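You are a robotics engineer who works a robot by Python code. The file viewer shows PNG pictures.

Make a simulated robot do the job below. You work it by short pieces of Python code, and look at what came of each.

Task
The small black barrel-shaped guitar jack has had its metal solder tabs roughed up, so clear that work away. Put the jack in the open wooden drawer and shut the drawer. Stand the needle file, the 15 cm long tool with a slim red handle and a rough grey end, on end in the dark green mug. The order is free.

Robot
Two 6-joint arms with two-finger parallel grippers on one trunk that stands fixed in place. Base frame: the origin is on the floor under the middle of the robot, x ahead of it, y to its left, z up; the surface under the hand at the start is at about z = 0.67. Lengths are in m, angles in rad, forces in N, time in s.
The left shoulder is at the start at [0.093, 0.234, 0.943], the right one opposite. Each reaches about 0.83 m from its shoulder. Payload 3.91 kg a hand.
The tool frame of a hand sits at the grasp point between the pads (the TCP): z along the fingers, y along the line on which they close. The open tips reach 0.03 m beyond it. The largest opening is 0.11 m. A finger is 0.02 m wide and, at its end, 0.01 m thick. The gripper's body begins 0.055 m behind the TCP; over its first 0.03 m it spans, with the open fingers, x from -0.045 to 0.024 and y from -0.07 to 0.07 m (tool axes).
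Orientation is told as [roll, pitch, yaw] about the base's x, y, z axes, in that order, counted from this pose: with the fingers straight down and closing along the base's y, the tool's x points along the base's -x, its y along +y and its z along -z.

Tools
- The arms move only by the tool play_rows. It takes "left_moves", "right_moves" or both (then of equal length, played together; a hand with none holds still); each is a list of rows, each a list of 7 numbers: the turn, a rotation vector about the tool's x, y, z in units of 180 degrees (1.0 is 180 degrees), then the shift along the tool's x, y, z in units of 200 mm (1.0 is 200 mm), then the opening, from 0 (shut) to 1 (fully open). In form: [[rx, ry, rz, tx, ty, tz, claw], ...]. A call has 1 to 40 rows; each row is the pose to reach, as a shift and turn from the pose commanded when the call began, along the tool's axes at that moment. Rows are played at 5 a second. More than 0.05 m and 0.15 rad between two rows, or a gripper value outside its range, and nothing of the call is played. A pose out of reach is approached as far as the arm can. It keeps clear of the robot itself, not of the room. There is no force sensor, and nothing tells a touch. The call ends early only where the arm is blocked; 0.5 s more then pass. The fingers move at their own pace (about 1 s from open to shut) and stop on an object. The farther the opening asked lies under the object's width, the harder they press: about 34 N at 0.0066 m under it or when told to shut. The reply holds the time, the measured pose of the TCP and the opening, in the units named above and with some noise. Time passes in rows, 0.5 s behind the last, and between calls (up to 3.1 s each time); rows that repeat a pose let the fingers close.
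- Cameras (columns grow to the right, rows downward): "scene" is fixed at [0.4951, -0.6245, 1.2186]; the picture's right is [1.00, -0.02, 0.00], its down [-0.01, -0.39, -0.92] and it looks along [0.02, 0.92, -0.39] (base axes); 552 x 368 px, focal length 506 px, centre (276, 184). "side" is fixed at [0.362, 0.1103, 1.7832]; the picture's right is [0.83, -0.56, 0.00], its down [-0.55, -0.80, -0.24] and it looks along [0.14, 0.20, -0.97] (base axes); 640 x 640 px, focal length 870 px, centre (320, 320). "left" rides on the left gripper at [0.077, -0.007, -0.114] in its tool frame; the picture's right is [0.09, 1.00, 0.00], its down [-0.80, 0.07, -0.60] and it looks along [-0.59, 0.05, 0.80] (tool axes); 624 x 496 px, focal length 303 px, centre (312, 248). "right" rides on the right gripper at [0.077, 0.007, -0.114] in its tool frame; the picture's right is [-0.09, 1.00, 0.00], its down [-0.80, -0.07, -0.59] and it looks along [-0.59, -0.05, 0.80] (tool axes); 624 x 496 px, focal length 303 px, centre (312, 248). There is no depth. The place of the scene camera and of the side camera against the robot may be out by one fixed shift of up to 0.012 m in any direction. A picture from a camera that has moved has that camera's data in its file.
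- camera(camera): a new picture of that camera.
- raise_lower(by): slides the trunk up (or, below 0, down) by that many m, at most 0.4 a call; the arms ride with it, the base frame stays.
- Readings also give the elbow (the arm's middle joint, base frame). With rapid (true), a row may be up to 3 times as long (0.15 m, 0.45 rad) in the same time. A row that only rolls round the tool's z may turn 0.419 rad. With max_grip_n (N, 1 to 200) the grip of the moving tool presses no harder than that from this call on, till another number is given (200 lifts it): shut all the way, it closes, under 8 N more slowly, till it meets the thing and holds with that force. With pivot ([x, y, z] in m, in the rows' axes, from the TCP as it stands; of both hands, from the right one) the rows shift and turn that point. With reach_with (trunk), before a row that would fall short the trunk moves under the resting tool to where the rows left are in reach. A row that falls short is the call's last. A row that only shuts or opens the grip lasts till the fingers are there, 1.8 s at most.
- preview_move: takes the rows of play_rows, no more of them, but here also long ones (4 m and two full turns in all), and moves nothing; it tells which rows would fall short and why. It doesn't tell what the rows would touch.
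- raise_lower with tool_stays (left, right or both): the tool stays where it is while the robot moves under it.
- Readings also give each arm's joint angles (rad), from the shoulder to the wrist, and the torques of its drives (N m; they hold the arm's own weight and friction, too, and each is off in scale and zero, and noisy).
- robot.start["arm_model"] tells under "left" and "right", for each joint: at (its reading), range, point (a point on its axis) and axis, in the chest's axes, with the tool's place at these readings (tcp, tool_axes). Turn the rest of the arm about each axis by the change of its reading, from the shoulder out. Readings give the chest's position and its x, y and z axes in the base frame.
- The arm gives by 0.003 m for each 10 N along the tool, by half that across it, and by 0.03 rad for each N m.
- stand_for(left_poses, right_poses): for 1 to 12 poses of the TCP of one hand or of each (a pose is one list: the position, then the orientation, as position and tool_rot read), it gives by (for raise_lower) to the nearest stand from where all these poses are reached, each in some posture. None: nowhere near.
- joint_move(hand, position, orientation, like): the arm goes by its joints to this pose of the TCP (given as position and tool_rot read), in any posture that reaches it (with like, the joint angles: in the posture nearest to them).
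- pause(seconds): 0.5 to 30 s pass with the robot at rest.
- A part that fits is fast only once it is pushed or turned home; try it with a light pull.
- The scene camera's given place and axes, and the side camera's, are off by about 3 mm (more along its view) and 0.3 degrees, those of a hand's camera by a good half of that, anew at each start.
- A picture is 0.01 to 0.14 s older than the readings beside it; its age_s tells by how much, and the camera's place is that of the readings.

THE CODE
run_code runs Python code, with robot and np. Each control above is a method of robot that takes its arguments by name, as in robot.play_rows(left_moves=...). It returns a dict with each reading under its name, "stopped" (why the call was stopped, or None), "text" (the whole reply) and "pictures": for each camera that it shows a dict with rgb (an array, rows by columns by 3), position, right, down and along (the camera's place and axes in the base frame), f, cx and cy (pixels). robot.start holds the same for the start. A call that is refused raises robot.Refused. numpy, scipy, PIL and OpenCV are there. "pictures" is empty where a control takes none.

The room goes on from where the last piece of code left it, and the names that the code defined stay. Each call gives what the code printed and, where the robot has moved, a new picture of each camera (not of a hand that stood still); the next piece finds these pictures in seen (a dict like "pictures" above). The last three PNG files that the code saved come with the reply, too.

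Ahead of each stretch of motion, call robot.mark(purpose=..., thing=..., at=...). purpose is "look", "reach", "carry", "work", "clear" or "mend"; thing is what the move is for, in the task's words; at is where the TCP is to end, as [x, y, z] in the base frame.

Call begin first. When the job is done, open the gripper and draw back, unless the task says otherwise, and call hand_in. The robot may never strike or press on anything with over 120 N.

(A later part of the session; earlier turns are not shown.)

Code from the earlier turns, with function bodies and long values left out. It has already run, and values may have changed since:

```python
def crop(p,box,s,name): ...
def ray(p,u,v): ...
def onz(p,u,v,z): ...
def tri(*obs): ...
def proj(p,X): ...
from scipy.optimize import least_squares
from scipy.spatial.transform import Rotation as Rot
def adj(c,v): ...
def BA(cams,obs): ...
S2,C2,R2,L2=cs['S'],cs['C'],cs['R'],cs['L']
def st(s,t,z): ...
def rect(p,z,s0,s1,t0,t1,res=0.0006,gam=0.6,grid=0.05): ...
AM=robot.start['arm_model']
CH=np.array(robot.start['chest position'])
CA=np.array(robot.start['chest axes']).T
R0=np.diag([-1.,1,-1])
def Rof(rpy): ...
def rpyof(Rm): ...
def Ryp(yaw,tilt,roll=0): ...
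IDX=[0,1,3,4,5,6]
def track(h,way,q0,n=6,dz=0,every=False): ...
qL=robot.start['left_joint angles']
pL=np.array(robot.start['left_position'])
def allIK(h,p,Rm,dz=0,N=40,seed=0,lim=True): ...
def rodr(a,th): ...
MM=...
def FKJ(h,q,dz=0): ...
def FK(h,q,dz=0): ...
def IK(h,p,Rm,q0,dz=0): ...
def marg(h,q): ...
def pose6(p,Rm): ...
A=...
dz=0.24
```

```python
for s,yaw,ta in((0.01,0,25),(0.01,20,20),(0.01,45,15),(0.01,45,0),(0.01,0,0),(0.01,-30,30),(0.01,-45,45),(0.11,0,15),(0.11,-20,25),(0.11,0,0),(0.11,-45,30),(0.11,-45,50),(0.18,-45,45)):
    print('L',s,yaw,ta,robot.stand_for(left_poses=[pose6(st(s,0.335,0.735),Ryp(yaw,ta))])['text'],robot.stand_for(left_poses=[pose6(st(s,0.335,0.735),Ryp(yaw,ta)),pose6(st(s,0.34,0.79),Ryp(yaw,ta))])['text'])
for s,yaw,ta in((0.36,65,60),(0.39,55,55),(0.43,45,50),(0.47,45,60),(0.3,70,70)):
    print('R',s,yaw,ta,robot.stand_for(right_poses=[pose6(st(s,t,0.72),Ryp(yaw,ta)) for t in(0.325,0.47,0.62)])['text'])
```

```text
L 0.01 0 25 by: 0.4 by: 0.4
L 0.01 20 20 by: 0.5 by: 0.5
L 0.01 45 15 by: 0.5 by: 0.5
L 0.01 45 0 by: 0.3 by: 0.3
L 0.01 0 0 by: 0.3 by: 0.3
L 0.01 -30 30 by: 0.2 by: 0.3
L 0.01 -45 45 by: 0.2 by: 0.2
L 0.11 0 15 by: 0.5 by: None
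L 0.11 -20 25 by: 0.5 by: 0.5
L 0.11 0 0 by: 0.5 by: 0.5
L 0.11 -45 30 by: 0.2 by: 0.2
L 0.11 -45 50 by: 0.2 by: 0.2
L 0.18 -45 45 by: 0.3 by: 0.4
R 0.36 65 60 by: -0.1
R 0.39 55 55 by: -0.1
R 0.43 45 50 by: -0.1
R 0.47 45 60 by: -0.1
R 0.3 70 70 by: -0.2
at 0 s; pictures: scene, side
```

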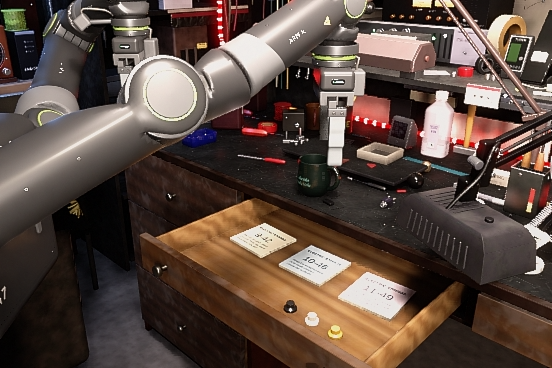

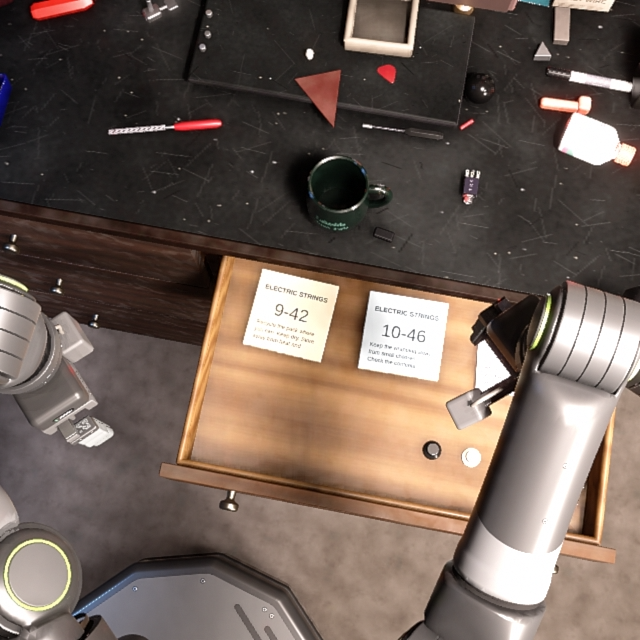

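```python
def Rtl(yaw,tilt,lean):  # lean>0: fingers point to the right of the heading
    return Rot.from_euler('z',yaw,degrees=True).as_matrix()@Rot.from_euler('x',-lean,degrees=True).as_matrix()@Rot.from_euler('y',-tilt,degrees=True).as_matrix()@R0
J=np.array([0.7463,0.3538,0.765])
print(Rtl(0,0,10)[:,2])
for dz in(0,0.1,0.2):
  for ta in(10,15,20,25,30):
    o=[]
    for ln in(0,6,12,18,24):
        Rm=Rtl(47,ta,ln);q,e=IK('left',J-0.025*Rm[:,2],Rm,[1.1,0.35,0,0.8,-3.0,1.7,-2.3],dz)
        o.append('q4 %.2f q5 %.2f q6 %.2f%s'%(q[3],q[4],q[5],'' if e<1e-3 else ' X'))
    print(dz,ta,' | '.join(o))
for dz in(0.1,0.2):
  for nm,p in(('place',st(0.12,0.48,0.70)),('push0',st(0.11,0.335,0.735)),('push0b',st(0.01,0.335,0.735)),('push1',st(0.11,0.63,0.735)),('push1b',st(0.01,0.63,0.735))):
    o=[]
    for yaw,ta in((-45,40),(-30,25),(0,25),(20,30)):
        q,e=IK('left',p,Ryp(yaw,ta),[0,0.2,0,1.9,-2.8,1.5,-2.8],dz);o.append(str(q[IDX].round(2)))
    print(dz,nm,' '.join(o))
```

```text
[ 0.         -0.17364818 -0.98480775]
0 10 q4 0.47 q5 -2.97 q6 1.73 | q4 0.66 q5 -2.86 q6 1.76 | q4 0.79 q5 -2.75 q6 1.75 | q4 0.90 q5 -2.64 q6 1.72 | q4 0.98 q5 -2.53 q6 1.67
0 15 q4 0.67 q5 -3.02 q6 1.77 | q4 0.81 q5 -2.91 q6 1.77 | q4 0.92 q5 -2.81 q6 1.75 | q4 1.01 q5 -2.71 q6 1.71 | q4 1.09 q5 -2.60 q6 1.65
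0 20 q4 0.81 q5 -3.08 q6 1.78 | q4 0.92 q5 -2.98 q6 1.77 | q4 1.02 q5 -2.88 q6 1.74 | q4 1.10 q5 -2.78 q6 1.69 | q4 1.17 q5 -2.69 q6 1.63
0 25 q4 0.92 q5 -3.15 q6 1.78 | q4 1.02 q5 -3.05 q6 1.76 | q4 1.11 q5 -2.96 q6 1.72 | q4 1.18 q5 -2.86 q6 1.68 | q4 1.25 q5 -2.78 q6 1.61
0 30 q4 1.02 q5 -3.22 q6 1.76 | q4 1.10 q5 -3.13 q6 1.73 | q4 1.18 q5 -3.04 q6 1.70 | q4 1.25 q5 -2.96 q6 1.65 | q4 1.31 q5 -2.87 q6 1.59
0.1 10 q4 0.38 q5 -2.97 q6 1.53 | q4 0.60 q5 -2.87 q6 1.57 | q4 0.74 q5 -2.76 q6 1.56 | q4 0.85 q5 -2.66 q6 1.53 | q4 0.93 q5 -2.56 q6 1.48
0.1 15 q4 0.61 q5 -3.03 q6 1.58 | q4 0.76 q5 -2.93 q6 1.58 | q4 0.87 q5 -2.83 q6 1.56 | q4 0.96 q5 -2.73 q6 1.52 | q4 1.03 q5 -2.64 q6 1.46
0.1 20 q4 0.75 q5 -3.10 q6 1.59 | q4 0.87 q5 -3.00 q6 1.58 | q4 0.97 q5 -2.91 q6 1.55 | q4 1.05 q5 -2.82 q6 1.50 | q4 1.12 q5 -2.73 q6 1.44
0.1 25 q4 0.86 q5 -3.17 q6 1.59 | q4 0.97 q5 -3.08 q6 1.56 | q4 1.05 q5 -3.00 q6 1.53 | q4 1.13 q5 -2.91 q6 1.47 | q4 1.19 q5 -2.82 q6 1.41
0.1 30 q4 0.95 q5 -3.25 q6 1.57 | q4 1.04 q5 -3.17 q6 1.54 | q4 1.12 q5 -3.09 q6 1.50 | q4 1.19 q5 -3.00 q6 1.44 | q4 1.24 q5 -2.92 q6 1.38
0.2 10 q4 0.03 q5 -2.98 q6 1.19 X | q4 0.10 q5 -2.88 q6 1.15 X | q4 0.48 q5 -2.78 q6 1.27 | q4 0.62 q5 -2.68 q6 1.27 | q4 0.72 q5 -2.57 q6 1.23
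0.2 15 q4 0.10 q5 -3.05 q6 1.15 X | q4 0.50 q5 -2.96 q6 1.29 | q4 0.66 q5 -2.86 q6 1.29 | q4 0.76 q5 -2.76 q6 1.26 | q4 0.84 q5 -2.66 q6 1.21
0.2 20 q4 0.48 q5 -3.13 q6 1.29 | q4 0.66 q5 -3.04 q6 1.31 | q4 0.78 q5 -2.94 q6 1.28 | q4 0.87 q5 -2.85 q6 1.24 | q4 0.93 q5 -2.76 q6 1.18
0.2 25 q4 0.63 q5 -3.21 q6 1.31 | q4 0.77 q5 -3.12 q6 1.30 | q4 0.87 q5 -3.04 q6 1.26 | q4 0.94 q5 -2.95 q6 1.21 | q4 1.00 q5 -2.86 q6 1.15
0.2 30 q4 0.73 q5 -3.30 q6 1.30 | q4 0.85 q5 -3.22 q6 1.27 | q4 0.93 q5 -3.13 q6 1.23 | q4 1.00 q5 -3.05 q6 1.18 | q4 1.06 q5 -2.97 q6 1.11
0.1 place [-0.06  0.53  2.16 -2.24  1.39 -3.58] [ 0.06  0.34  2.22 -2.59  1.8  -3.34] [ 0.05  0.13  2.27 -3.02  1.87 -3.04] [ 0.01 -0.06  2.28 -3.38  1.78 -2.91]
0.1 push0 [-0.27  0.    2.59 -2.61  1.79 -3.72] [-0.16 -0.39  2.61 -3.26  2.08 -3.91] [-0.37 -0.92  2.59 -3.7   1.59 -3.96] [-0.63 -1.33  2.57 -4.01  0.96 -3.73]
0.1 push0b [-0.61  0.66  2.66 -2.33  1.21 -3.45] [-0.39  0.28  2.76 -2.65  1.91 -3.32] [-0.44 -0.2   2.8  -3.21  1.93 -3.4 ] [-0.63 -0.67  2.77 -3.46  1.52 -3.56]
0.1 push1 [ 0.19  0.82  1.74 -1.89  1.28 -3.75] [ 0.29  0.72  1.81 -2.23  1.6  -3.39] [ 0.28  0.62  1.91 -2.55  1.69 -2.88] [ 0.27  0.5   1.97 -2.84  1.74 -2.61]
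0.1 push1b [-0.09  1.14  1.77 -1.55  1.02 -3.9 ] [ 0.01  1.08  1.89 -1.94  1.3  -3.39] [ 0.01  1.    2.01 -2.26  1.41 -2.77] [ 0.01  0.89  2.09 -2.54  1.51 -2.42]
0.2 place [-0.14  0.37  1.91 -2.31  1.22 -3.88] [-0.07  0.22  1.98 -2.72  1.51 -3.56] [-0.09  0.06  2.03 -3.08  1.5  -3.14] [-0.13 -0.09  2.03 -3.37  1.4  -2.88]
0.2 push0 [-0.44 -0.06  2.3  -2.63  1.43 -4.02] [-0.39 -0.35  2.35 -3.14  1.63 -3.94] [-0.51 -0.66  2.33 -3.46  1.35 -3.71] [-0.68 -0.95  2.29 -3.58  0.96 -3.61]
0.2 push0b [-0.67  0.35  2.36 -2.34  1.13 -3.92] [-0.6   0.09  2.46 -2.79  1.51 -3.69] [-0.67 -0.22  2.48 -3.14  1.41 -3.46] [-0.77 -0.5   2.45 -3.33  1.15 -3.36]
0.2 push1 [ 0.14  0.65  1.53 -1.98  1.19 -3.99] [ 0.2   0.57  1.63 -2.37  1.42 -3.57] [ 0.18  0.48  1.73 -2.69  1.45 -3.03] [ 0.16  0.38  1.78 -2.97  1.44 -2.7 ]
0.2 push1b [-0.07  0.88  1.57 -1.7   1.05 -4.12] [-0.02  0.83  1.71 -2.13  1.25 -3.59] [-0.05  0.75  1.83 -2.46  1.28 -2.97] [-0.06  0.65  1.9  -2.74  1.32 -2.6 ]
at 0 s; pictures: none, as the robot has not moved
```

```python
dz=0.22
Rj=Ryp(47,27)
pre=J-(0.025+0.085)*Rj[:,2]+np.array([0,0,0.01])
q1,e=IK('left',pre,Rj,[0.85,0.22,0,0.97,-0.1,-1.53,0.87],dz);print(pre,q1.round(2))
N=22
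qa=np.array(qL);rg=MM['left']['rg']
def unp(x):
    Q=np.zeros((N+1,7));Q[0]=qa;Q[-1]=q1;Q[1:-1,IDX]=x.reshape(-1,6);return Q
def cost(x):
    Q=unp(x);F=[FKJ('left',q,dz) for q in Q];Pp=np.array([f[0] for f in F]);Rr=Rot.from_matrix([f[1] for f in F])
    r=np.c_[np.diff(Pp,axis=0)/0.03,(Rr[1:]*Rr[:-1].inv()).as_rotvec()/0.15,np.diff(Q,axis=0)[:,IDX]/0.22]
    return r.ravel()
import scipy.sparse as sp
Sp=np.zeros((N*12,(N-1)*6),bool)
for i in range(N):
    for j in(i-1,i):
        if 0<=j<N-1: Sp[i*12:(i+1)*12,j*6:(j+1)*6]=True
x0=np.array([qa*(1-a)+q1*a for a in np.linspace(0,1,N+1)[1:-1]])[:,IDX].ravel()
lo=np.tile(rg[IDX,0]+0.07,N-1);hi=np.tile(rg[IDX,1]-0.07,N-1)
so=least_squares(cost,np.clip(x0,lo+1e-3,hi-1e-3),bounds=(lo,hi),jac_sparsity=sp.csr_matrix(Sp),max_nfev=80)
Q=unp(so.x);r=cost(so.x).reshape(N,12)
pa=FK('left',qa,dz)[0];dd=(pre-pa)/np.linalg.norm(pre-pa)
for q in Q:
    x,Rm_,pts=FK('left',q,dz);print(q[IDX].round(2),x.round(2),'dev %.2f'%np.linalg.norm(np.cross(x-pa,dd)),Rm_[:,2].round(2),'elb',pts[3].round(2))
print('len',np.linalg.norm(r[:,:3],axis=1).sum()*0.03,'rot',np.linalg.norm(r[:,3:6],axis=1).sum()*0.15)
r=cost(x0).reshape(N,12);print('linear len',np.linalg.norm(r[:,:3],axis=1).sum()*0.03,'rot',np.linalg.norm(r[:,3:6],axis=1).sum()*0.15)
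```

```text
[0.71224171 0.31727696 0.87301072] [ 0.88  0.23  0.    1.06 -0.12 -1.62  0.85]
[ 0.84  2.03  2.23 -0.67  1.92 -2.3 ] [0.24 0.36 1.23] dev 0.00 [ 0.  0. -1.] elb [0.05 0.55 1.31]
[ 0.72  1.92  2.15 -0.6   1.89 -2.12] [0.26 0.35 1.22] dev 0.01 [-0.14 -0.2  -0.97] elb [0.08 0.56 1.28]
[ 0.61  1.79  2.07 -0.54  1.84 -1.95] [0.28 0.34 1.2 ] dev 0.01 [-0.24 -0.4  -0.88] elb [0.11 0.57 1.25]
[ 0.51  1.67  2.   -0.49  1.78 -1.8 ] [0.3  0.33 1.19] dev 0.02 [-0.31 -0.6  -0.74] elb [0.13 0.58 1.21]
[ 0.43  1.54  1.93 -0.44  1.71 -1.65] [0.33 0.32 1.17] dev 0.03 [-0.33 -0.76 -0.56] elb [0.15 0.58 1.17]
[ 0.36  1.41  1.88 -0.39  1.61 -1.5 ] [0.35 0.31 1.16] dev 0.03 [-0.3  -0.89 -0.35] elb [0.15 0.58 1.12]
[ 0.3   1.29  1.83 -0.35  1.5  -1.37] [0.38 0.31 1.15] dev 0.04 [-0.22 -0.97 -0.13] elb [0.16 0.57 1.07]
[ 0.25  1.17  1.8  -0.32  1.38 -1.24] [0.41 0.3  1.13] dev 0.05 [-0.11 -0.99  0.07] elb [0.16 0.55 1.03]
[ 0.21  1.05  1.79 -0.29  1.23 -1.11] [0.43 0.3  1.12] dev 0.05 [ 0.03 -0.97  0.26] elb [0.15 0.54 0.99]
[ 0.17  0.94  1.78 -0.27  1.07 -0.99] [0.46 0.3  1.1 ] dev 0.05 [ 0.2 -0.9  0.4] elb [0.15 0.51 0.96]
[ 0.14  0.83  1.78 -0.26  0.89 -0.87] [0.49 0.3  1.09] dev 0.05 [ 0.36 -0.79  0.5 ] elb [0.14 0.49 0.93]
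[ 0.13  0.73  1.8  -0.26  0.69 -0.75] [0.52 0.3  1.07] dev 0.06 [ 0.53 -0.65  0.54] elb [0.14 0.47 0.9 ]
[ 0.13  0.63  1.81 -0.27  0.48 -0.62] [0.55 0.3  1.06] dev 0.06 [ 0.68 -0.5   0.54] elb [0.14 0.44 0.88]
[ 0.14  0.53  1.82 -0.29  0.26 -0.49] [0.58 0.31 1.04] dev 0.05 [ 0.8  -0.34  0.49] elb [0.15 0.41 0.86]
[ 0.16  0.45  1.83 -0.32  0.04 -0.36] [0.6  0.32 1.02] dev 0.05 [ 0.9  -0.17  0.4 ] elb [0.16 0.38 0.85]
[ 0.21  0.37  1.82 -0.35 -0.2  -0.23] [0.63 0.32 1.  ] dev 0.05 [ 0.96 -0.01  0.28] elb [0.17 0.36 0.84]
[ 0.27  0.3   1.8  -0.38 -0.43 -0.09] [0.65 0.33 0.98] dev 0.05 [0.98 0.13 0.13] elb [0.2  0.33 0.84]
[ 0.34  0.25  1.75 -0.39 -0.67  0.04] [0.67 0.33 0.96] dev 0.04 [ 0.97  0.26 -0.04] elb [0.22 0.31 0.85]
[ 0.43  0.22  1.68 -0.39 -0.91  0.19] [0.68 0.33 0.94] dev 0.04 [ 0.91  0.35 -0.24] elb [0.25 0.3  0.86]
[ 0.54  0.2   1.57 -0.37 -1.13  0.34] [0.7  0.33 0.92] dev 0.03 [ 0.81  0.4  -0.43] elb [0.28 0.29 0.87]
[ 0.65  0.2   1.43 -0.31 -1.33  0.51] [0.71 0.33 0.9 ] dev 0.02 [ 0.67  0.42 -0.61] elb [0.32 0.28 0.9 ]
[ 0.77  0.21  1.26 -0.23 -1.5   0.68] [0.71 0.32 0.89] dev 0.01 [ 0.5   0.4  -0.77] elb [0.35 0.28 0.93]
[ 0.88  0.23  1.06 -0.12 -1.62  0.85] [0.71 0.32 0.87] dev 0.00 [ 0.31  0.33 -0.89] elb [0.38 0.28 0.96]
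len 0.6243592495897506 rot 6.354492373202748
linear len 1.2451761236685848 rot 6.615220606152921
at 0 s; pictures: none, as the robot has not moved
```

```python
from scipy.interpolate import CubicSpline, PchipInterpolator
from scipy.spatial.transform import RotationSpline
def path(way,vp=0.042,vr=0.13,acc=(2.0,2.5),minrows=2):
    """way: list of (pos,R,opening_m); first is the present commanded pose. Smooth, eased rows in the base frame."""
    Pp=np.array([w[0] for w in way],float);Rr=Rot.from_matrix([w[1] for w in way]);O=np.array([w[2] for w in way],float)
    d=np.maximum(np.maximum(np.linalg.norm(np.diff(Pp,axis=0),axis=1)/vp,(Rr[1:]*Rr[:-1].inv()).magnitude()/vr),1e-3)
    u=np.r_[0,np.cumsum(d)]
    fp=PchipInterpolator(u,Pp);rv=(Rr*Rr[0].inv()).as_rotvec();fr=PchipInterpolator(u,rv)
    uu=np.linspace(0,u[-1],600);pp=fp(uu);rr=Rot.from_rotvec(fr(uu))*Rr[0]
    ds=np.maximum(np.linalg.norm(np.diff(pp,axis=0),axis=1)/vp,(rr[1:]*rr[:-1].inv()).magnitude()/vr)+1e-9
    sc=np.r_[0,np.cumsum(ds)];Ltot=sc[-1]
    n=max(minrows,int(np.ceil(Ltot+(acc[0]+acc[1])/2)))
    tt=np.linspace(0,n,n*50+1);v=np.minimum(1,np.minimum((tt+1e-6)/acc[0],(n-tt+1e-6)/acc[1]));cs_=np.r_[0,np.cumsum((v[1:]+v[:-1])/2)];cs_*=Ltot/cs_[-1]
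    us=np.interp(cs_[50::50],sc,uu)
    return [(fp(a),(Rot.from_rotvec(fr(a))*Rr[0]).as_matrix(),float(np.interp(a,u,O))) for a in us]
def torows(p0,Ra,poses):
    return [[float(x) for x in np.r_[Rot.from_matrix(Ra.T@Rm).as_rotvec()/np.pi,Ra.T@(np.array(p)-p0)/0.2,np.clip(o/0.11,0,1)]] for p,Rm,o in poses]
def check(poses,q0,dz,every=1,off=np.zeros(3)):
    q=np.array(q0,float);worst=9
    for i,(p,Rm,o) in enumerate(poses):
        q,e=IK('left',p+off,Rm,q,dz);m=marg('left',q);worst=min(worst,m)
        if i%every==0 or i==len(poses)-1:
            pts=FK('left',q,dz)[2];print(i,np.round(p,3),q[IDX].round(2),'m %.2f'%m,'X' if e>1e-3 else '','elb',pts[3].round(2),'wr',pts[5].round(2))
    print('worst',round(worst,3));return q
OFF=FK('left',qL)[0]-pL
dz=0.1
Rj=Rtl(47,7,10)
JT=np.array([0.7463,0.3538,0.767])       # fingertip centre at the jack
pj=JT-0.03*Rj[:,2]
p0=pL+[0,0,dz];Ra=Rof(robot.start['left_tool_rot'])
w=[(p0,Ra,0.11),(np.array([0.50,0.40,0.975]),Rtl(25,10,14),0.06),(np.array([0.67,0.365,0.91]),Rtl(43,10,14),0.04),(pj-0.06*Rj[:,2],Rj,0.036),(pj,Rj,0.036)]
ps=path(w);q=check(ps,qL,dz,off=OFF)
print(robot.preview_move(left_moves=torows(p0,Ra,ps))['text'])
dz=0.2
print('carry')
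Rp=Rtl(20,7,10)
w=[(pj+[0,0,0.1],Rj,0),(np.array([0.58,0.30,0.86]),Rtl(30,7,14),0),(st(0.11,0.49,0.78),Rp,0),(st(0.11,0.48,0.705),Rp,0)]
q=check(path(w),q,dz,2,OFF)
print('push')
w=[w[-1],(st(0.10,0.46,0.78),Rtl(30,5,20),0),(st(0.09,0.37,0.785),Rtl(42,0,35),0),(st(0.09,0.335,0.76),Rtl(45,0,38),0),(st(0.09,0.34,0.73),Rtl(45,0,38),0),(st(0.09,0.45,0.73),Rtl(45,12,32),0),(st(0.09,0.62,0.73),Rtl(45,30,22),0)]
q=check(path(w),q,dz,2,OFF)
print('file')
w=[w[-1],(st(0.06,0.58,0.80),Rtl(60,20,15),0),(np.array([0.47,0.56,0.87]),Rtl(120,0,0),0),(np.array([0.512,0.618,0.85]),Rtl(149.5,0,0),0),(np.array([0.512,0.618,0.792]),Rtl(149.5,0,0),0)]
q=check(path(w),q,dz,2,OFF)
print('mug')
w=[w[-1],(np.array([0.512,0.61,0.87]),Rtl(149.5,-10,0),0),(np.array([0.55,0.47,0.98]),Rtl(155,-60,0),0),(np.array([0.575,0.44,0.98]),Rtl(155,-76,0),0),(np.array([0.59,0.43,0.89]),Rtl(155,-76,0),0)]
q=check(path(w),q,dz,2,OFF)
```

```text
0 [0.249 0.365 1.106] [ 0.9   1.9   2.23 -0.7   1.99 -2.19] m 0.02  elb [0.08 0.56 1.16] wr [0.24 0.36 1.3 ]
1 [0.274 0.373 1.091] [ 0.78  1.94  2.21 -0.81  1.88 -2.26] m 0.13 X elb [0.08 0.56 1.17] wr [0.26 0.37 1.29]
2 [0.307 0.382 1.072] [ 0.62  1.94  2.18 -0.92  1.74 -2.31] m 0.26 X elb [0.08 0.56 1.17] wr [0.3  0.38 1.26]
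3 [0.341 0.389 1.053] [ 0.77  1.6   2.14 -1.1   1.97 -2.09] m 0.03 X elb [0.16 0.57 1.09] wr [0.32 0.39 1.25]
4 [0.376 0.394 1.034] [ 0.62  1.65  2.09 -1.16  1.81 -2.16] m 0.20  elb [0.14 0.58 1.09] wr [0.34 0.41 1.22]
5 [0.411 0.397 1.016] [ 0.67  1.44  2.04 -1.33  1.92 -2.09] m 0.09  elb [0.19 0.57 1.04] wr [0.37 0.42 1.2 ]
6 [0.447 0.399 0.999] [ 0.71  1.28  1.97 -1.49  2.   -2.07] m 0.01  elb [0.22 0.55 1.  ] wr [0.4  0.42 1.18]
7 [0.483 0.4   0.983] [ 0.74  1.14  1.89 -1.67  2.06 -2.09] m -0.05  elb [0.26 0.53 0.96] wr [0.43 0.42 1.17]
8 [0.519 0.399 0.967] [ 0.78  1.    1.8  -1.85  2.1  -2.12] m -0.09  elb [0.29 0.51 0.94] wr [0.47 0.42 1.15]
9 [0.556 0.393 0.955] [ 0.83  0.88  1.7  -2.04  2.13 -2.15] m -0.12  elb [0.32 0.48 0.92] wr [0.5  0.41 1.14]
10 [0.593 0.384 0.943] [ 0.88  0.77  1.59 -2.22  2.12 -2.18] m -0.11  elb [0.34 0.44 0.91] wr [0.54 0.4  1.13]
11 [0.629 0.374 0.93 ] [ 0.94  0.67  1.46 -2.38  2.08 -2.22] m -0.07  elb [0.36 0.41 0.91] wr [0.57 0.38 1.11]
12 [0.664 0.366 0.913] [ 0.99  0.59  1.31 -2.52  2.01 -2.25] m -0.00  elb [0.38 0.39 0.91] wr [0.61 0.37 1.1 ]
13 [0.697 0.361 0.892] [ 1.05  0.53  1.11 -2.64  1.92 -2.29] m 0.09  elb [0.4  0.36 0.92] wr [0.64 0.36 1.08]
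14 [0.723 0.357 0.863] [ 1.12  0.47  0.87 -2.72  1.81 -2.34] m 0.14  elb [0.41 0.34 0.94] wr [0.68 0.36 1.05]
15 [0.736 0.355 0.828] [ 1.13  0.44  0.74 -2.75  1.69 -2.37] m 0.11  elb [0.41 0.33 0.94] wr [0.69 0.36 1.02]
16 [0.74  0.355 0.804] [ 1.12  0.43  0.68 -2.76  1.63 -2.38] m 0.10  elb [0.41 0.33 0.93] wr [0.7  0.35 0.99]
17 [0.74  0.355 0.796] [ 1.11  0.43  0.67 -2.76  1.61 -2.39] m 0.10  elb [0.41 0.32 0.93] wr [0.7  0.35 0.98]
worst -0.119
left hand would fall short: row 2, 3, 4, 8, 9, 10, 11, 12, 13, 14, 15, 16, 17, 18 (row 2: joint 5 at its end (1 is at the shoulder); short by 0.018 m and 0.052 rad; another posture of the arm reaches the last pose; with reach_with the robot looks for a place from which the rows are in reach)
carry
0 [0.731 0.351 0.895] [ 1.06  0.43  0.78 -2.74  1.66 -2.38] m 0.12  elb [0.41 0.33 1.02] wr [0.69 0.35 1.08]
2 [0.666 0.326 0.884] [ 0.82  0.44  1.26 -2.62  1.84 -2.35] m 0.17  elb [0.36 0.35 0.95] wr [0.62 0.34 1.07]
4 [0.592 0.303 0.864] [ 0.61  0.44  1.61 -2.54  1.94 -2.34] m 0.07  elb [0.3  0.36 0.89] wr [0.55 0.32 1.05]
6 [0.517 0.287 0.84 ] [ 0.42  0.41  1.89 -2.52  2.01 -2.35] m -0.00  elb [0.25 0.37 0.86] wr [0.47 0.31 1.03]
8 [0.445 0.275 0.806] [ 0.22  0.35  2.09 -2.6   2.05 -2.44] m -0.05  elb [0.18 0.35 0.82] wr [0.41 0.29 0.99]
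10 [0.418 0.264 0.737] [ 0.06  0.22  2.04 -2.78  1.9  -2.61] m 0.08  elb [0.12 0.31 0.8 ] wr [0.38 0.28 0.92]
12 [0.417 0.262 0.705] [ 0.02  0.18  1.97 -2.83  1.8  -2.66] m 0.03  elb [0.11 0.3  0.79] wr [0.38 0.28 0.89]
worst -0.048
push
0 [0.416 0.262 0.715] [ 0.03  0.2   2.   -2.8   1.82 -2.63] m 0.06  elb [0.11 0.3  0.79] wr [0.38 0.28 0.9 ]
2 [0.399 0.256 0.778] [ 0.03  0.33  2.2  -2.55  1.89 -2.3 ] m 0.12  elb [0.11 0.35 0.81] wr [0.35 0.3  0.96]
4 [0.353 0.222 0.784] [-0.16  0.3   2.36 -2.47  1.71 -2.14] m 0.16  elb [0.04 0.34 0.8 ] wr [0.29 0.29 0.95]
6 [0.301 0.173 0.762] [-0.45 -0.03  2.43 -2.64  1.54 -2.37] m 0.09  elb [-0.06  0.22  0.81] wr [0.21 0.25 0.91]
8 [0.338 0.211 0.73 ] [-0.37  0.1   2.28 -2.65  1.41 -2.31] m 0.21  elb [-0.03  0.27  0.81] wr [0.25 0.27 0.89]
10 [0.395 0.268 0.73 ] [-0.23  0.25  2.18 -2.74  1.37 -2.18] m 0.12  elb [0.02 0.32 0.8 ] wr [0.29 0.3  0.89]
12 [0.452 0.325 0.73 ] [-0.09  0.35  2.04 -2.83  1.32 -2.12] m 0.03  elb [0.07 0.36 0.81] wr [0.34 0.32 0.89]
14 [0.496 0.369 0.73 ] [ 0.01  0.41  1.89 -2.91  1.27 -2.12] m -0.05  elb [0.1  0.37 0.82] wr [0.38 0.34 0.89]
15 [0.502 0.375 0.73 ] [ 0.02  0.41  1.87 -2.92  1.26 -2.12] m -0.06  elb [0.11 0.37 0.82] wr [0.39 0.35 0.88]
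worst -0.057
file
0 [0.496 0.373 0.738] [ 0.02  0.42  1.91 -2.92  1.32 -2.1 ] m -0.06  elb [0.11 0.38 0.82] wr [0.39 0.34 0.89]
2 [0.456 0.368 0.791] [ 0.07  0.48  2.11 -2.86  1.73 -1.9 ] m -0.00  elb [0.12 0.4  0.83] wr [0.37 0.33 0.96]
4 [0.453 0.382 0.822] [ 0.18  0.58  2.09 -2.72  1.95 -1.63] m 0.06  elb [0.16 0.42 0.85] wr [0.4  0.34 1.  ]
6 [0.456 0.426 0.844] [ 0.24  0.78  1.98 -2.45  1.97 -1.36] m 0.04  elb [0.17 0.48 0.9 ] wr [0.42 0.39 1.03]
8 [0.46  0.482 0.86 ] [ 0.27  0.96  1.8  -2.22  1.9  -1.19] m 0.11  elb [0.17 0.52 0.95] wr [0.44 0.46 1.05]
10 [0.466 0.536 0.868] [ 0.31  1.05  1.58 -2.11  1.86 -1.11] m 0.15  elb [0.18 0.53 0.98] wr [0.46 0.53 1.06]
12 [0.476 0.574 0.869] [ 0.38  1.06  1.39 -2.11  1.86 -1.01] m 0.15  elb [0.19 0.53 0.99] wr [0.47 0.57 1.06]
14 [0.496 0.602 0.864] [ 0.48  1.03  1.2  -2.2   1.83 -0.9 ] m 0.17  elb [0.22 0.52 0.99] wr [0.49 0.6  1.06]
16 [0.512 0.618 0.824] [ 0.53  0.95  1.01 -2.31  1.73 -0.85] m 0.27  elb [0.24 0.51 0.98] wr [0.51 0.61 1.02]
18 [0.512 0.618 0.792] [ 0.52  0.91  0.96 -2.34  1.67 -0.88] m 0.34  elb [0.24 0.5  0.97] wr [0.51 0.61 0.98]
worst -0.058
mug
0 [0.512 0.618 0.802] [ 0.51  0.93  0.98 -2.31  1.68 -0.87] m 0.33  elb [0.24 0.5  0.97] wr [0.51 0.61 0.99]
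2 [0.512 0.61  0.87 ] [ 0.45  1.08  1.16 -2.04  1.67 -0.77] m 0.33  elb [0.21 0.53 1.  ] wr [0.48 0.62 1.06]
4 [0.517 0.579 0.921] [ 0.32  1.22  1.36 -1.72  1.46 -0.61] m 0.55  elb [0.17 0.56 1.03] wr [0.45 0.61 1.1 ]
6 [0.528 0.534 0.956] [ 0.19  1.33  1.56 -1.52  1.15 -0.48] m 0.86  elb [0.13 0.57 1.06] wr [0.42 0.58 1.11]
8 [0.542 0.49  0.976] [ 0.09  1.36  1.71 -1.46  0.82 -0.39] m 0.80  elb [0.11 0.58 1.07] wr [0.4  0.55 1.09]
10 [0.557 0.459 0.98 ] [ 0.05  1.26  1.77 -1.47  0.57 -0.43] m 0.74  elb [0.11 0.57 1.03] wr [0.4  0.53 1.06]
12 [0.582 0.434 0.959] [ 0.1   1.05  1.73 -1.5   0.5  -0.59] m 0.78  elb [0.13 0.54 0.97] wr [0.41 0.51 1.01]
14 [0.589 0.43  0.898] [ 0.1   0.89  1.62 -1.46  0.53 -0.8 ] m 0.89  elb [0.13 0.51 0.92] wr [0.42 0.5  0.95]
15 [0.59 0.43 0.89] [ 0.1   0.87  1.6  -1.45  0.53 -0.84] m 0.91  elb [0.13 0.5  0.92] wr [0.42 0.5  0.94]
worst 0.313
at 0 s; pictures: scene, side
```

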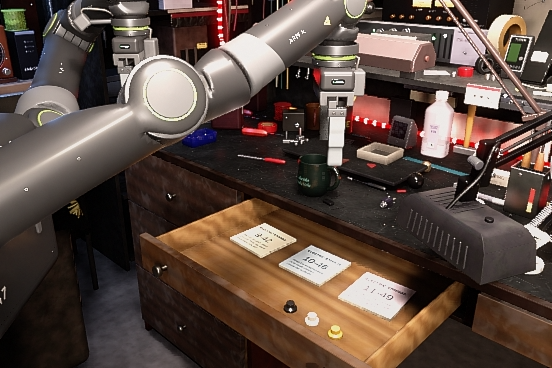

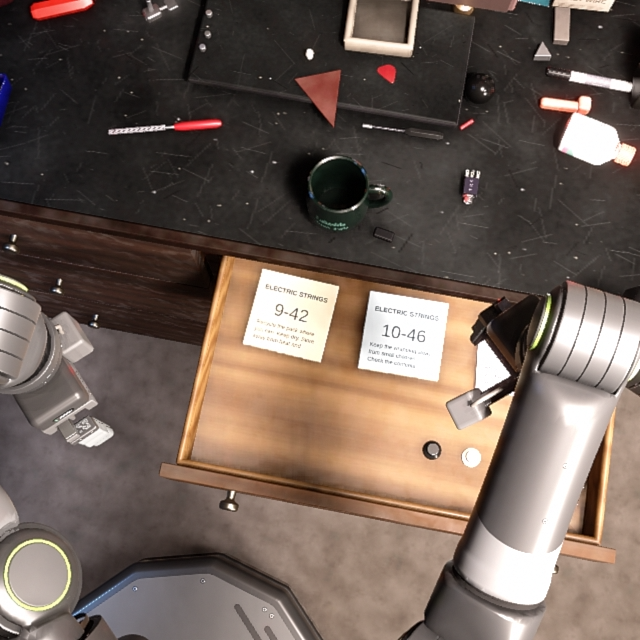

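```python
def jopt(qa,qb,dz,N=12,mg=0.11,wq=0.3,wr=0.13):
    qa=np.array(qa,float)
    def unp(x):
        Q=np.zeros((N+1,7));Q[0]=qa;Q[-1]=qb;Q[1:-1,IDX]=x.reshape(-1,6);return Q
    def cost(x):
        Q=unp(x);F=[FKJ('left',q,dz) for q in Q];Pp=np.array([f[0] for f in F]);Rr=Rot.from_matrix([f[1] for f in F])
        return np.c_[np.diff(Pp,axis=0)/0.03,(Rr[1:]*Rr[:-1].inv()).as_rotvec()/wr,np.diff(Q,axis=0)[:,IDX]/wq].ravel()
    Sp=np.zeros((N*12,(N-1)*6),bool)
    for i in range(N):
        for j in(i-1,i):
            if 0<=j<N-1: Sp[i*12:(i+1)*12,j*6:(j+1)*6]=True
    x0=np.array([qa*(1-a)+qb*a for a in np.linspace(0,1,N+1)[1:-1]])[:,IDX].ravel()
    lo=np.tile(rg[IDX,0]+mg,N-1);hi=np.tile(rg[IDX,1]-mg,N-1)
    return unp(least_squares(cost,np.clip(x0,lo+1e-3,hi-1e-3),bounds=(lo,hi),jac_sparsity=sp.csr_matrix(Sp),max_nfev=60).x)
dz=0.1
Rj=Rtl(47,7,10);pj=JT-0.03*Rj[:,2]
pre=pj-0.06*Rj[:,2]
qpre,e=IK('left',pre+OFF,Rj,[1.12,0.47,0,0.87,-2.72,1.81,-2.34],dz);print(pre,qpre.round(2),e)
Q=jopt(qL,qpre,dz)
w=[(p0,Ra,0.11)]+[(FK('left',q,dz)[0]-OFF,FK('left',q,dz)[1],o) for q,o in zip(Q[1:],np.interp(range(1,13),[0,3,11],[0.11,0.11,0.036]))]
ps=path(w);q=check(ps,qL,dz,off=OFF)
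for p,Rm,o in ps[::3]: print(Rm[:,2].round(2),np.degrees(rpyof(Rm)).round())
ps2=path([ps[-1],(pj,Rj,0.036)])
print(robot.preview_move(left_moves=torows(p0,Ra,ps+ps2))['text'])
ps_reach=ps
```

```text
[0.72747503 0.35635739 0.85497204] [ 1.13  0.47  0.    0.83 -2.73  1.78 -2.35] 3.602795922014262e-07
0 [0.25  0.363 1.106] [ 0.82  2.01  2.22 -0.7   1.91 -2.28] m 0.10  elb [0.06 0.55 1.18] wr [0.25 0.36 1.3 ]
1 [0.277 0.368 1.093] [ 0.79  1.91  2.21 -0.79  1.9  -2.23] m 0.11  elb [0.08 0.56 1.16] wr [0.27 0.37 1.28]
2 [0.312 0.373 1.074] [ 0.75  1.78  2.18 -0.92  1.89 -2.19] m 0.12  elb [0.12 0.57 1.13] wr [0.29 0.38 1.26]
3 [0.347 0.378 1.054] [ 0.72  1.66  2.14 -1.05  1.89 -2.15] m 0.12  elb [0.14 0.57 1.1 ] wr [0.32 0.4  1.24]
4 [0.382 0.383 1.034] [ 0.69  1.53  2.09 -1.19  1.89 -2.13] m 0.11  elb [0.17 0.57 1.06] wr [0.35 0.41 1.22]
5 [0.417 0.387 1.014] [ 0.68  1.41  2.04 -1.32  1.9  -2.13] m 0.11  elb [0.19 0.57 1.03] wr [0.37 0.42 1.2 ]
6 [0.451 0.389 0.994] [ 0.67  1.29  1.98 -1.46  1.9  -2.14] m 0.11  elb [0.21 0.56 0.99] wr [0.4  0.43 1.17]
7 [0.487 0.391 0.973] [ 0.67  1.18  1.91 -1.61  1.9  -2.15] m 0.11  elb [0.24 0.54 0.96] wr [0.43 0.43 1.15]
8 [0.522 0.392 0.954] [ 0.69  1.06  1.82 -1.75  1.9  -2.18] m 0.11  elb [0.26 0.52 0.94] wr [0.46 0.43 1.13]
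9 [0.558 0.391 0.935] [ 0.72  0.95  1.73 -1.9   1.9  -2.21] m 0.11  elb [0.28 0.5  0.91] wr [0.49 0.43 1.11]
10 [0.594 0.389 0.917] [ 0.76  0.84  1.61 -2.05  1.9  -2.25] m 0.11  elb [0.31 0.47 0.9 ] wr [0.52 0.43 1.09]
11 [0.63  0.384 0.899] [ 0.83  0.73  1.47 -2.22  1.9  -2.28] m 0.11  elb [0.33 0.44 0.89] wr [0.56 0.42 1.07]
12 [0.666 0.376 0.883] [ 0.92  0.63  1.29 -2.4   1.89 -2.32] m 0.11  elb [0.36 0.4  0.9 ] wr [0.6  0.4  1.06]
13 [0.7   0.366 0.868] [ 1.02  0.54  1.07 -2.59  1.86 -2.34] m 0.15  elb [0.39 0.37 0.92] wr [0.65 0.38 1.05]
14 [0.721 0.359 0.858] [ 1.1   0.48  0.9  -2.7   1.81 -2.35] m 0.17  elb [0.41 0.34 0.93] wr [0.68 0.36 1.05]
15 [0.727 0.356 0.855] [ 1.13  0.47  0.83 -2.73  1.78 -2.35] m 0.13  elb [0.41 0.34 0.94] wr [0.68 0.36 1.04]
worst 0.1
[ 0.01 -0.01 -1.  ] [-1. -0.  1.]
[ 0.12 -0.12 -0.99] [-8. -6.  8.]
[ 0.25 -0.22 -0.94] [-17. -10.  19.]
[ 0.35 -0.24 -0.9 ] [-23. -11.  30.]
[ 0.31 -0.15 -0.94] [-19.  -8.  41.]
[ 0.21 -0.03 -0.98] [-10.  -7.  48.]
left hand would fall short: row 9, 10, 11, 12, 13, 14, 15, 16, 17, 18, 19, 20 (row 9: joint 2, 6 at its end (1 is at the shoulder); short by 0.032 m and 0.052 rad; another posture of the arm reaches the last pose; with reach_with the robot looks for a place from which the rows are in reach)
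at 0 s; pictures: scene, side
```

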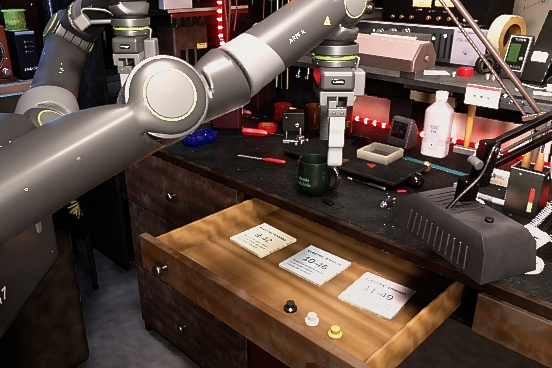

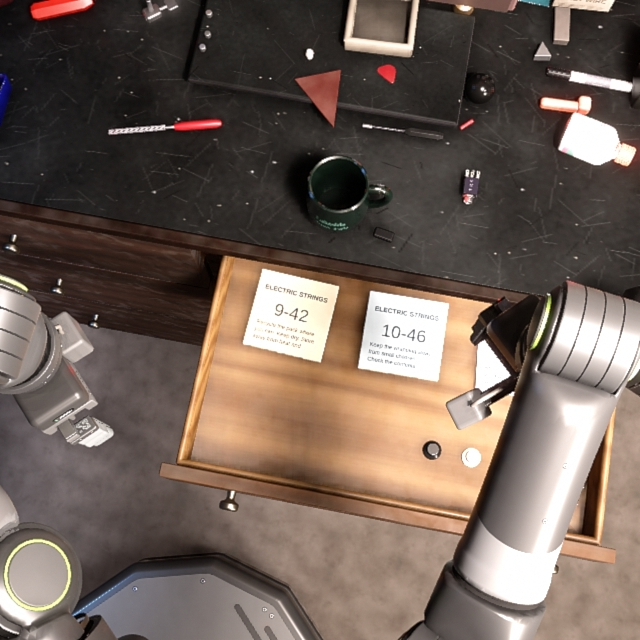

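```python
pa=FK('left',qL,dz)[0];dd=(pre-pa)/np.linalg.norm(pre-pa)
for a in np.linspace(0,1,11):
    q=np.array(qL)*(1-a)+qpre*a;x,Rm_,pts=FK('left',q,dz)
    print(x.round(3),'dev %.2f'%np.linalg.norm(np.cross(x-pa,dd)),'z',Rm_[:,2].round(2),'wr',pts[5].round(2),'elb',pts[3].round(2))
print(robot.stand_for(left_poses=[pose6(pre,Rj),pose6(pj,Rj)])['text'])
```

```text
[0.238 0.356 1.112] dev 0.00 z [ 0.  0. -1.] wr [0.24 0.36 1.3 ] elb [0.05 0.55 1.19]
[0.302 0.377 1.129] dev 0.05 z [ 0.19 -0.09 -0.98] wr [0.27 0.39 1.31] elb [0.09 0.56 1.16]
[0.364 0.401 1.141] dev 0.09 z [ 0.34 -0.16 -0.93] wr [0.3  0.43 1.32] elb [0.13 0.57 1.12]
[0.426 0.425 1.144] dev 0.13 z [ 0.46 -0.21 -0.86] wr [0.34 0.46 1.31] elb [0.18 0.57 1.09]
[0.486 0.448 1.136] dev 0.16 z [ 0.53 -0.23 -0.82] wr [0.39 0.49 1.29] elb [0.22 0.56 1.06]
[0.544 0.464 1.112] dev 0.18 z [ 0.56 -0.23 -0.79] wr [0.44 0.51 1.26] elb [0.26 0.54 1.03]
[0.599 0.469 1.075] dev 0.18 z [ 0.56 -0.22 -0.8 ] wr [0.49 0.51 1.23] elb [0.3  0.51 1.01]
[0.647 0.461 1.027] dev 0.16 z [ 0.52 -0.19 -0.83] wr [0.55 0.5  1.19] elb [0.34 0.48 0.98]
[0.685 0.437 0.971] dev 0.12 z [ 0.44 -0.16 -0.88] wr [0.6  0.47 1.14] elb [0.37 0.43 0.97]
[0.712 0.4   0.913] dev 0.06 z [ 0.34 -0.1  -0.94] wr [0.65 0.42 1.09] elb [0.39 0.39 0.95]
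[0.724 0.351 0.857] dev 0.01 z [ 0.21 -0.03 -0.98] wr [0.68 0.36 1.04] elb [0.41 0.34 0.94]
by: None
at 0 s; pictures: scene, side
```

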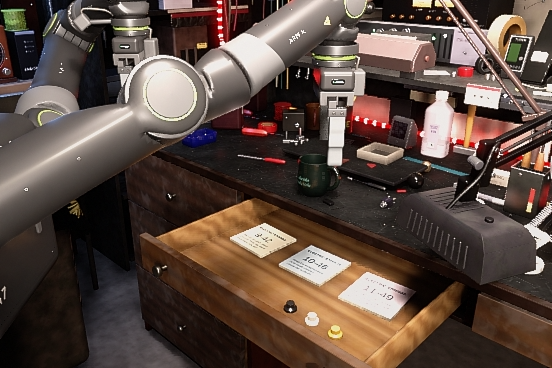

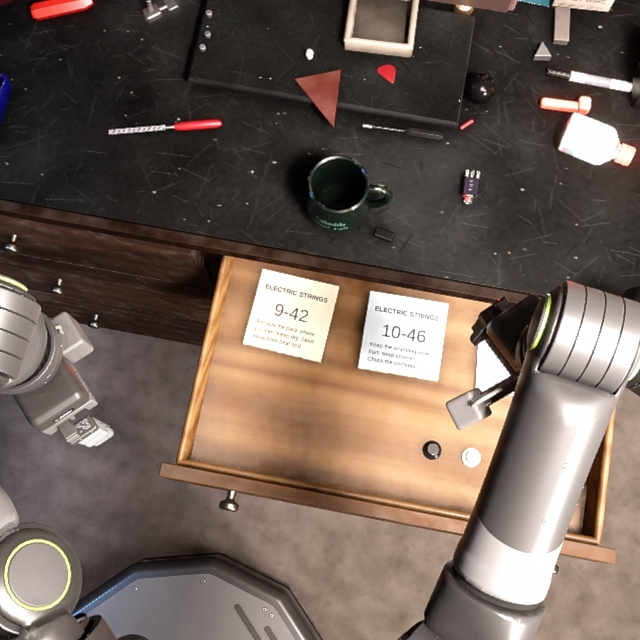

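```python
MUG=np.array([0.5972,0.4276,0.840])
def mugclear(x,Rm,o):
    pts=np.array([[a,sg*(o/2+b),c] for a in(-.01,.01) for sg in(-1,1) for b in(0,.012) for c in(0.03,0,-0.03)]+[[a,b,c] for a in(-.045,.024) for b in(-.07,0,.07) for c in(-.055,-.085)]+[[0.09,b,-0.114] for b in(-.025,.01)])
    W=x+pts@Rm.T;r=np.maximum(np.linalg.norm(W[:,:2]-MUG[:2],axis=1)-0.042,0);h=np.maximum(W[:,2]-0.84,0)
    hd=np.linalg.norm(W-st(0.165,0.728,0.803),axis=1)-0.03
    return min(np.hypot(r,h).min(),hd.min()),W[:,2].min()
Rpre=Rtl(46,11,14);pre=np.array([0.714,0.348,0.90])
qpre,e=IK('left',pre+OFF,Rpre,qpre,dz);print(qpre.round(2),e)
for a in np.linspace(0,1,11):
    q=np.array(qL)*(1-a)+qpre*a;x,Rm_,pts=FK('left',q,dz)
    print((x-OFF).round(3),'dev %.2f'%np.linalg.norm(np.cross(x-pa,(pre+OFF-pa)/np.linalg.norm(pre+OFF-pa))),np.round(mugclear(x-OFF,Rm_,0.11),3))
ps=path([(pre,Rpre,0.11),(pj-0.04*Rj[:,2],Rj,0.036),(pj,Rj,0.036)],vp=0.02)
check(ps,qpre,dz,off=OFF);print([np.round(mugclear(p,Rm,max(o,0.08)),3) for p,Rm,o in ps])
```

```text
[ 1.09  0.49  0.    1.07 -2.68  1.87 -2.27] 2.9143813818663226e-07
[0.241 0.362 1.111] dev 0.00 [0.388 1.081]
[0.3   0.381 1.121] dev 0.04 [0.348 1.086]
[0.358 0.401 1.129] dev 0.08 [0.315 1.088]
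[0.416 0.42  1.131] dev 0.11 [0.286 1.084]
[0.472 0.436 1.123] dev 0.13 [0.254 1.071]
[0.527 0.448 1.105] dev 0.14 [0.219 1.05 ]
[0.578 0.451 1.077] dev 0.14 [0.182 1.019]
[0.625 0.443 1.039] dev 0.13 [0.141 0.981]
[0.664 0.423 0.995] dev 0.10 [0.099 0.938]
[0.695 0.391 0.947] dev 0.05 [0.057 0.895]
[0.714 0.348 0.9  ] dev 0.00 [0.035 0.853]
0 [0.715 0.349 0.896] [ 1.09  0.49  1.05 -2.69  1.87 -2.28] m 0.14  elb [0.41 0.35 0.93] wr [0.66 0.35 1.08]
1 [0.719 0.351 0.882] [ 1.1   0.48  0.98 -2.7   1.84 -2.3 ] m 0.16  elb [0.41 0.34 0.93] wr [0.67 0.35 1.07]
2 [0.724 0.354 0.865] [ 1.11  0.47  0.9  -2.72  1.81 -2.33] m 0.14  elb [0.41 0.34 0.94] wr [0.68 0.35 1.05]
3 [0.729 0.356 0.847] [ 1.12  0.46  0.82 -2.74  1.76 -2.35] m 0.13  elb [0.41 0.33 0.94] wr [0.69 0.36 1.03]
4 [0.733 0.356 0.828] [ 1.12  0.45  0.77 -2.75  1.71 -2.36] m 0.12  elb [0.41 0.33 0.94] wr [0.69 0.36 1.02]
5 [0.737 0.355 0.811] [ 1.11  0.44  0.72 -2.75  1.66 -2.38] m 0.11  elb [0.41 0.33 0.93] wr [0.69 0.36 1.  ]
6 [0.739 0.355 0.8  ] [ 1.11  0.43  0.68 -2.76  1.62 -2.38] m 0.10  elb [0.41 0.33 0.93] wr [0.7  0.35 0.99]
7 [0.74  0.355 0.796] [ 1.11  0.43  0.67 -2.76  1.61 -2.39] m 0.10  elb [0.41 0.32 0.93] wr [0.7  0.35 0.98]
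worst 0.102
[array([0.034, 0.85 ]), array([0.033, 0.84 ]), array([0.032, 0.824]), array([0.032, 0.807]), array([0.032, 0.789]), array([0.026, 0.771]), array([0.018, 0.76 ]), array([0.016, 0.757])]
at 0 s; pictures: none, as the robot has not moved
```

```python
def show(r):
    print({k:r[k] for k in('stopped','t','left_position','left_tool_rot','left_opening','left_joint angles','left_joint torques','chest position') if k in r})
robot.mark(purpose='reach',thing='guitar jack',at=[float(x) for x in pj])
r=robot.raise_lower(by=0.1);show(r)
r=robot.joint_move(hand='left',position=[float(x) for x in pre],orientation=[float(x) for x in rpyof(Rpre)],like=[float(x) for x in qpre]);show(r);print(r['text'])
```

```text
{'stopped': None, 't': 1.7, 'left_position': [0.2429, 0.3602, 1.1089], 'left_tool_rot': [-0.002, 0.002, 0.0], 'left_opening': 0.1101, 'left_joint angles': [0.841, 2.028, 0.0, 2.234, -0.668, 1.916, -2.292], 'left_joint torques': [1.81, 8.45, 0.04, -4.69, 0.1, -0.08, -0.08], 'chest position': [0.0033, 0.0022, 1.0364]}
{'stopped': None, 't': 5.7, 'left_position': [0.7139, 0.3476, 0.9], 'left_tool_rot': [-0.25, -0.189, 0.847], 'left_opening': 0.1101, 'left_joint angles': [1.084, 0.501, 0.0, 1.091, -2.677, 1.88, -2.274], 'left_joint torques': [18.26, 6.99, -0.02, 4.73, 0.05, -0.22, 0.0], 'chest position': [0.0056, 0.0026, 1.0372]}
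t: 5.7
left_position: [0.7139, 0.3476, 0.9]
left_tool_rot: [-0.25, -0.189, 0.847]
left_opening: 0.1101
left_joint angles: [1.084, 0.501, 0.0, 1.091, -2.677, 1.88, -2.274]
left_joint torques: [18.26, 6.99, -0.02, 4.73, 0.05, -0.22, 0.0]
left_elbow: [0.4025, 0.3523, 0.928]
right_position: [0.5904, 0.1192, 1.096]
right_tool_rot: [-0.001, 0.002, -0.002]
right_opening: 0.1101
right_joint angles: [2.063, -0.201, 0.0, 0.133, 0.482, -1.997, 0.651]
right_joint torques: [23.95, 9.59, 1.37, 4.53, 0.04, 0.06, -0.25]
right_elbow: [0.3621, -0.0396, 1.1848]
trunk travel left (down, up): [-0.532, 0.408]
chest position: [0.0056, 0.0026, 1.0372]
chest axes: [[1.0, 0.0, -0.0054], [0.0, 1.0, -0.0021], [0.0054, 0.0021, 1.0]]
at 6 s; pictures: scene, right, left, side
```

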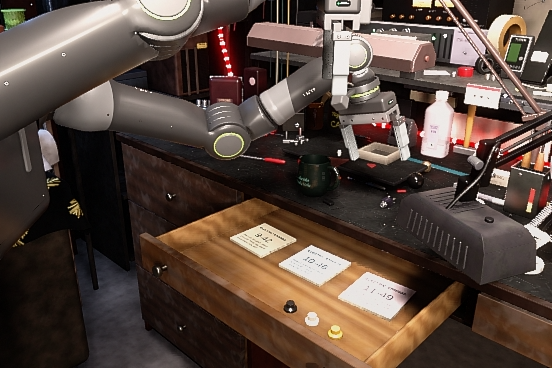

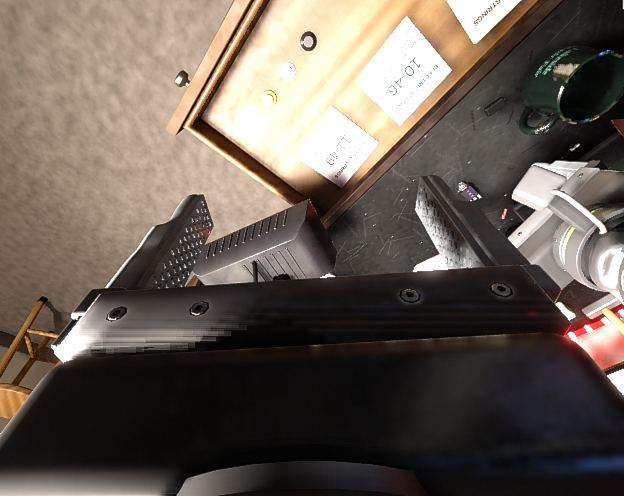

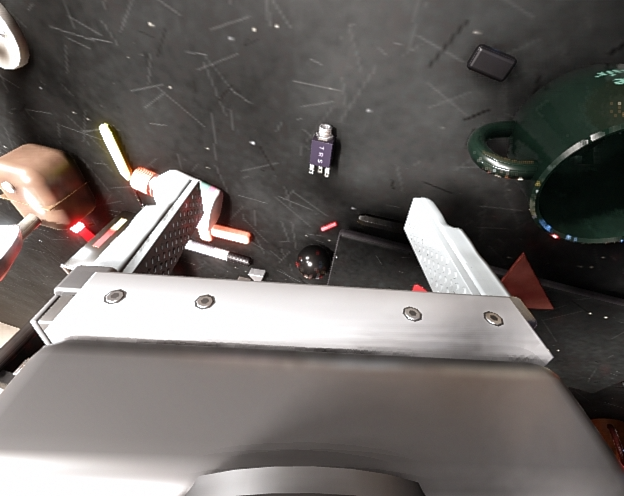

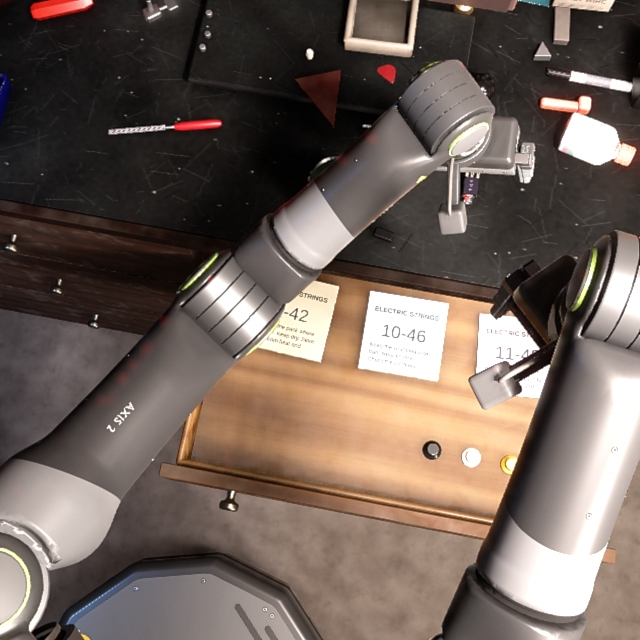

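```python
V1={k:seen[k] for k in seen}
L1=seen['left']
crop(L1,(290,110,360,190),12,'a.png')
crop(L1,(440,30,624,260),5,'b.png')
crop(seen['scene'],(320,80,440,220),7,'c.png')
for nm,Xp in(('c1',[0.7469,0.3671,0.777]),('c2',[0.7603,0.3557,0.777]),('c3',[0.7454,0.3407,0.777]),('c4',[0.7327,0.3516,0.777]),('TRS',[0.7482,0.3551,0.776])):
    uv=np.array(proj(L1,Xp));print(nm,uv.round(1),((uv-[290,110])*12).round())
print({a:b for a,b in L1.items() if a!='rgb'})
Rm=Rof(r['left_tool_rot']);pm=np.array(r['left_position'])
for sg in(-1,1):
    print('tip',sg,[(((np.array(proj(C2,pm+Rm@[a,sg*0.058,0.03]))-[320,80])*7).round()) for a in(-.01,.01)])
```

```text
c1 [333.5 162.9] [522. 634.]
c2 [312.7 159.5] [272. 594.]
c3 [315.4 135.4] [305. 305.]
c4 [336.5 138.6] [558. 343.]
TRS [323.9 151.3] [407. 496.]
{'position': array([0.6335, 0.2906, 0.9957]), 'right': array([-0.7508,  0.6086, -0.2568]), 'down': array([0.2915, 0.654 , 0.6981]), 'along': array([ 0.5927,  0.4492, -0.6684]), 'f': 303.1, 'cx': 312.0, 'cy': 248.0, 'age_s': 0.117}
tip -1 [array([616., 532.]), array([581., 563.])]
tip 1 [array([276., 534.]), array([240., 562.])]
at 6 s; pictures: a.png, b.png, c.png
```

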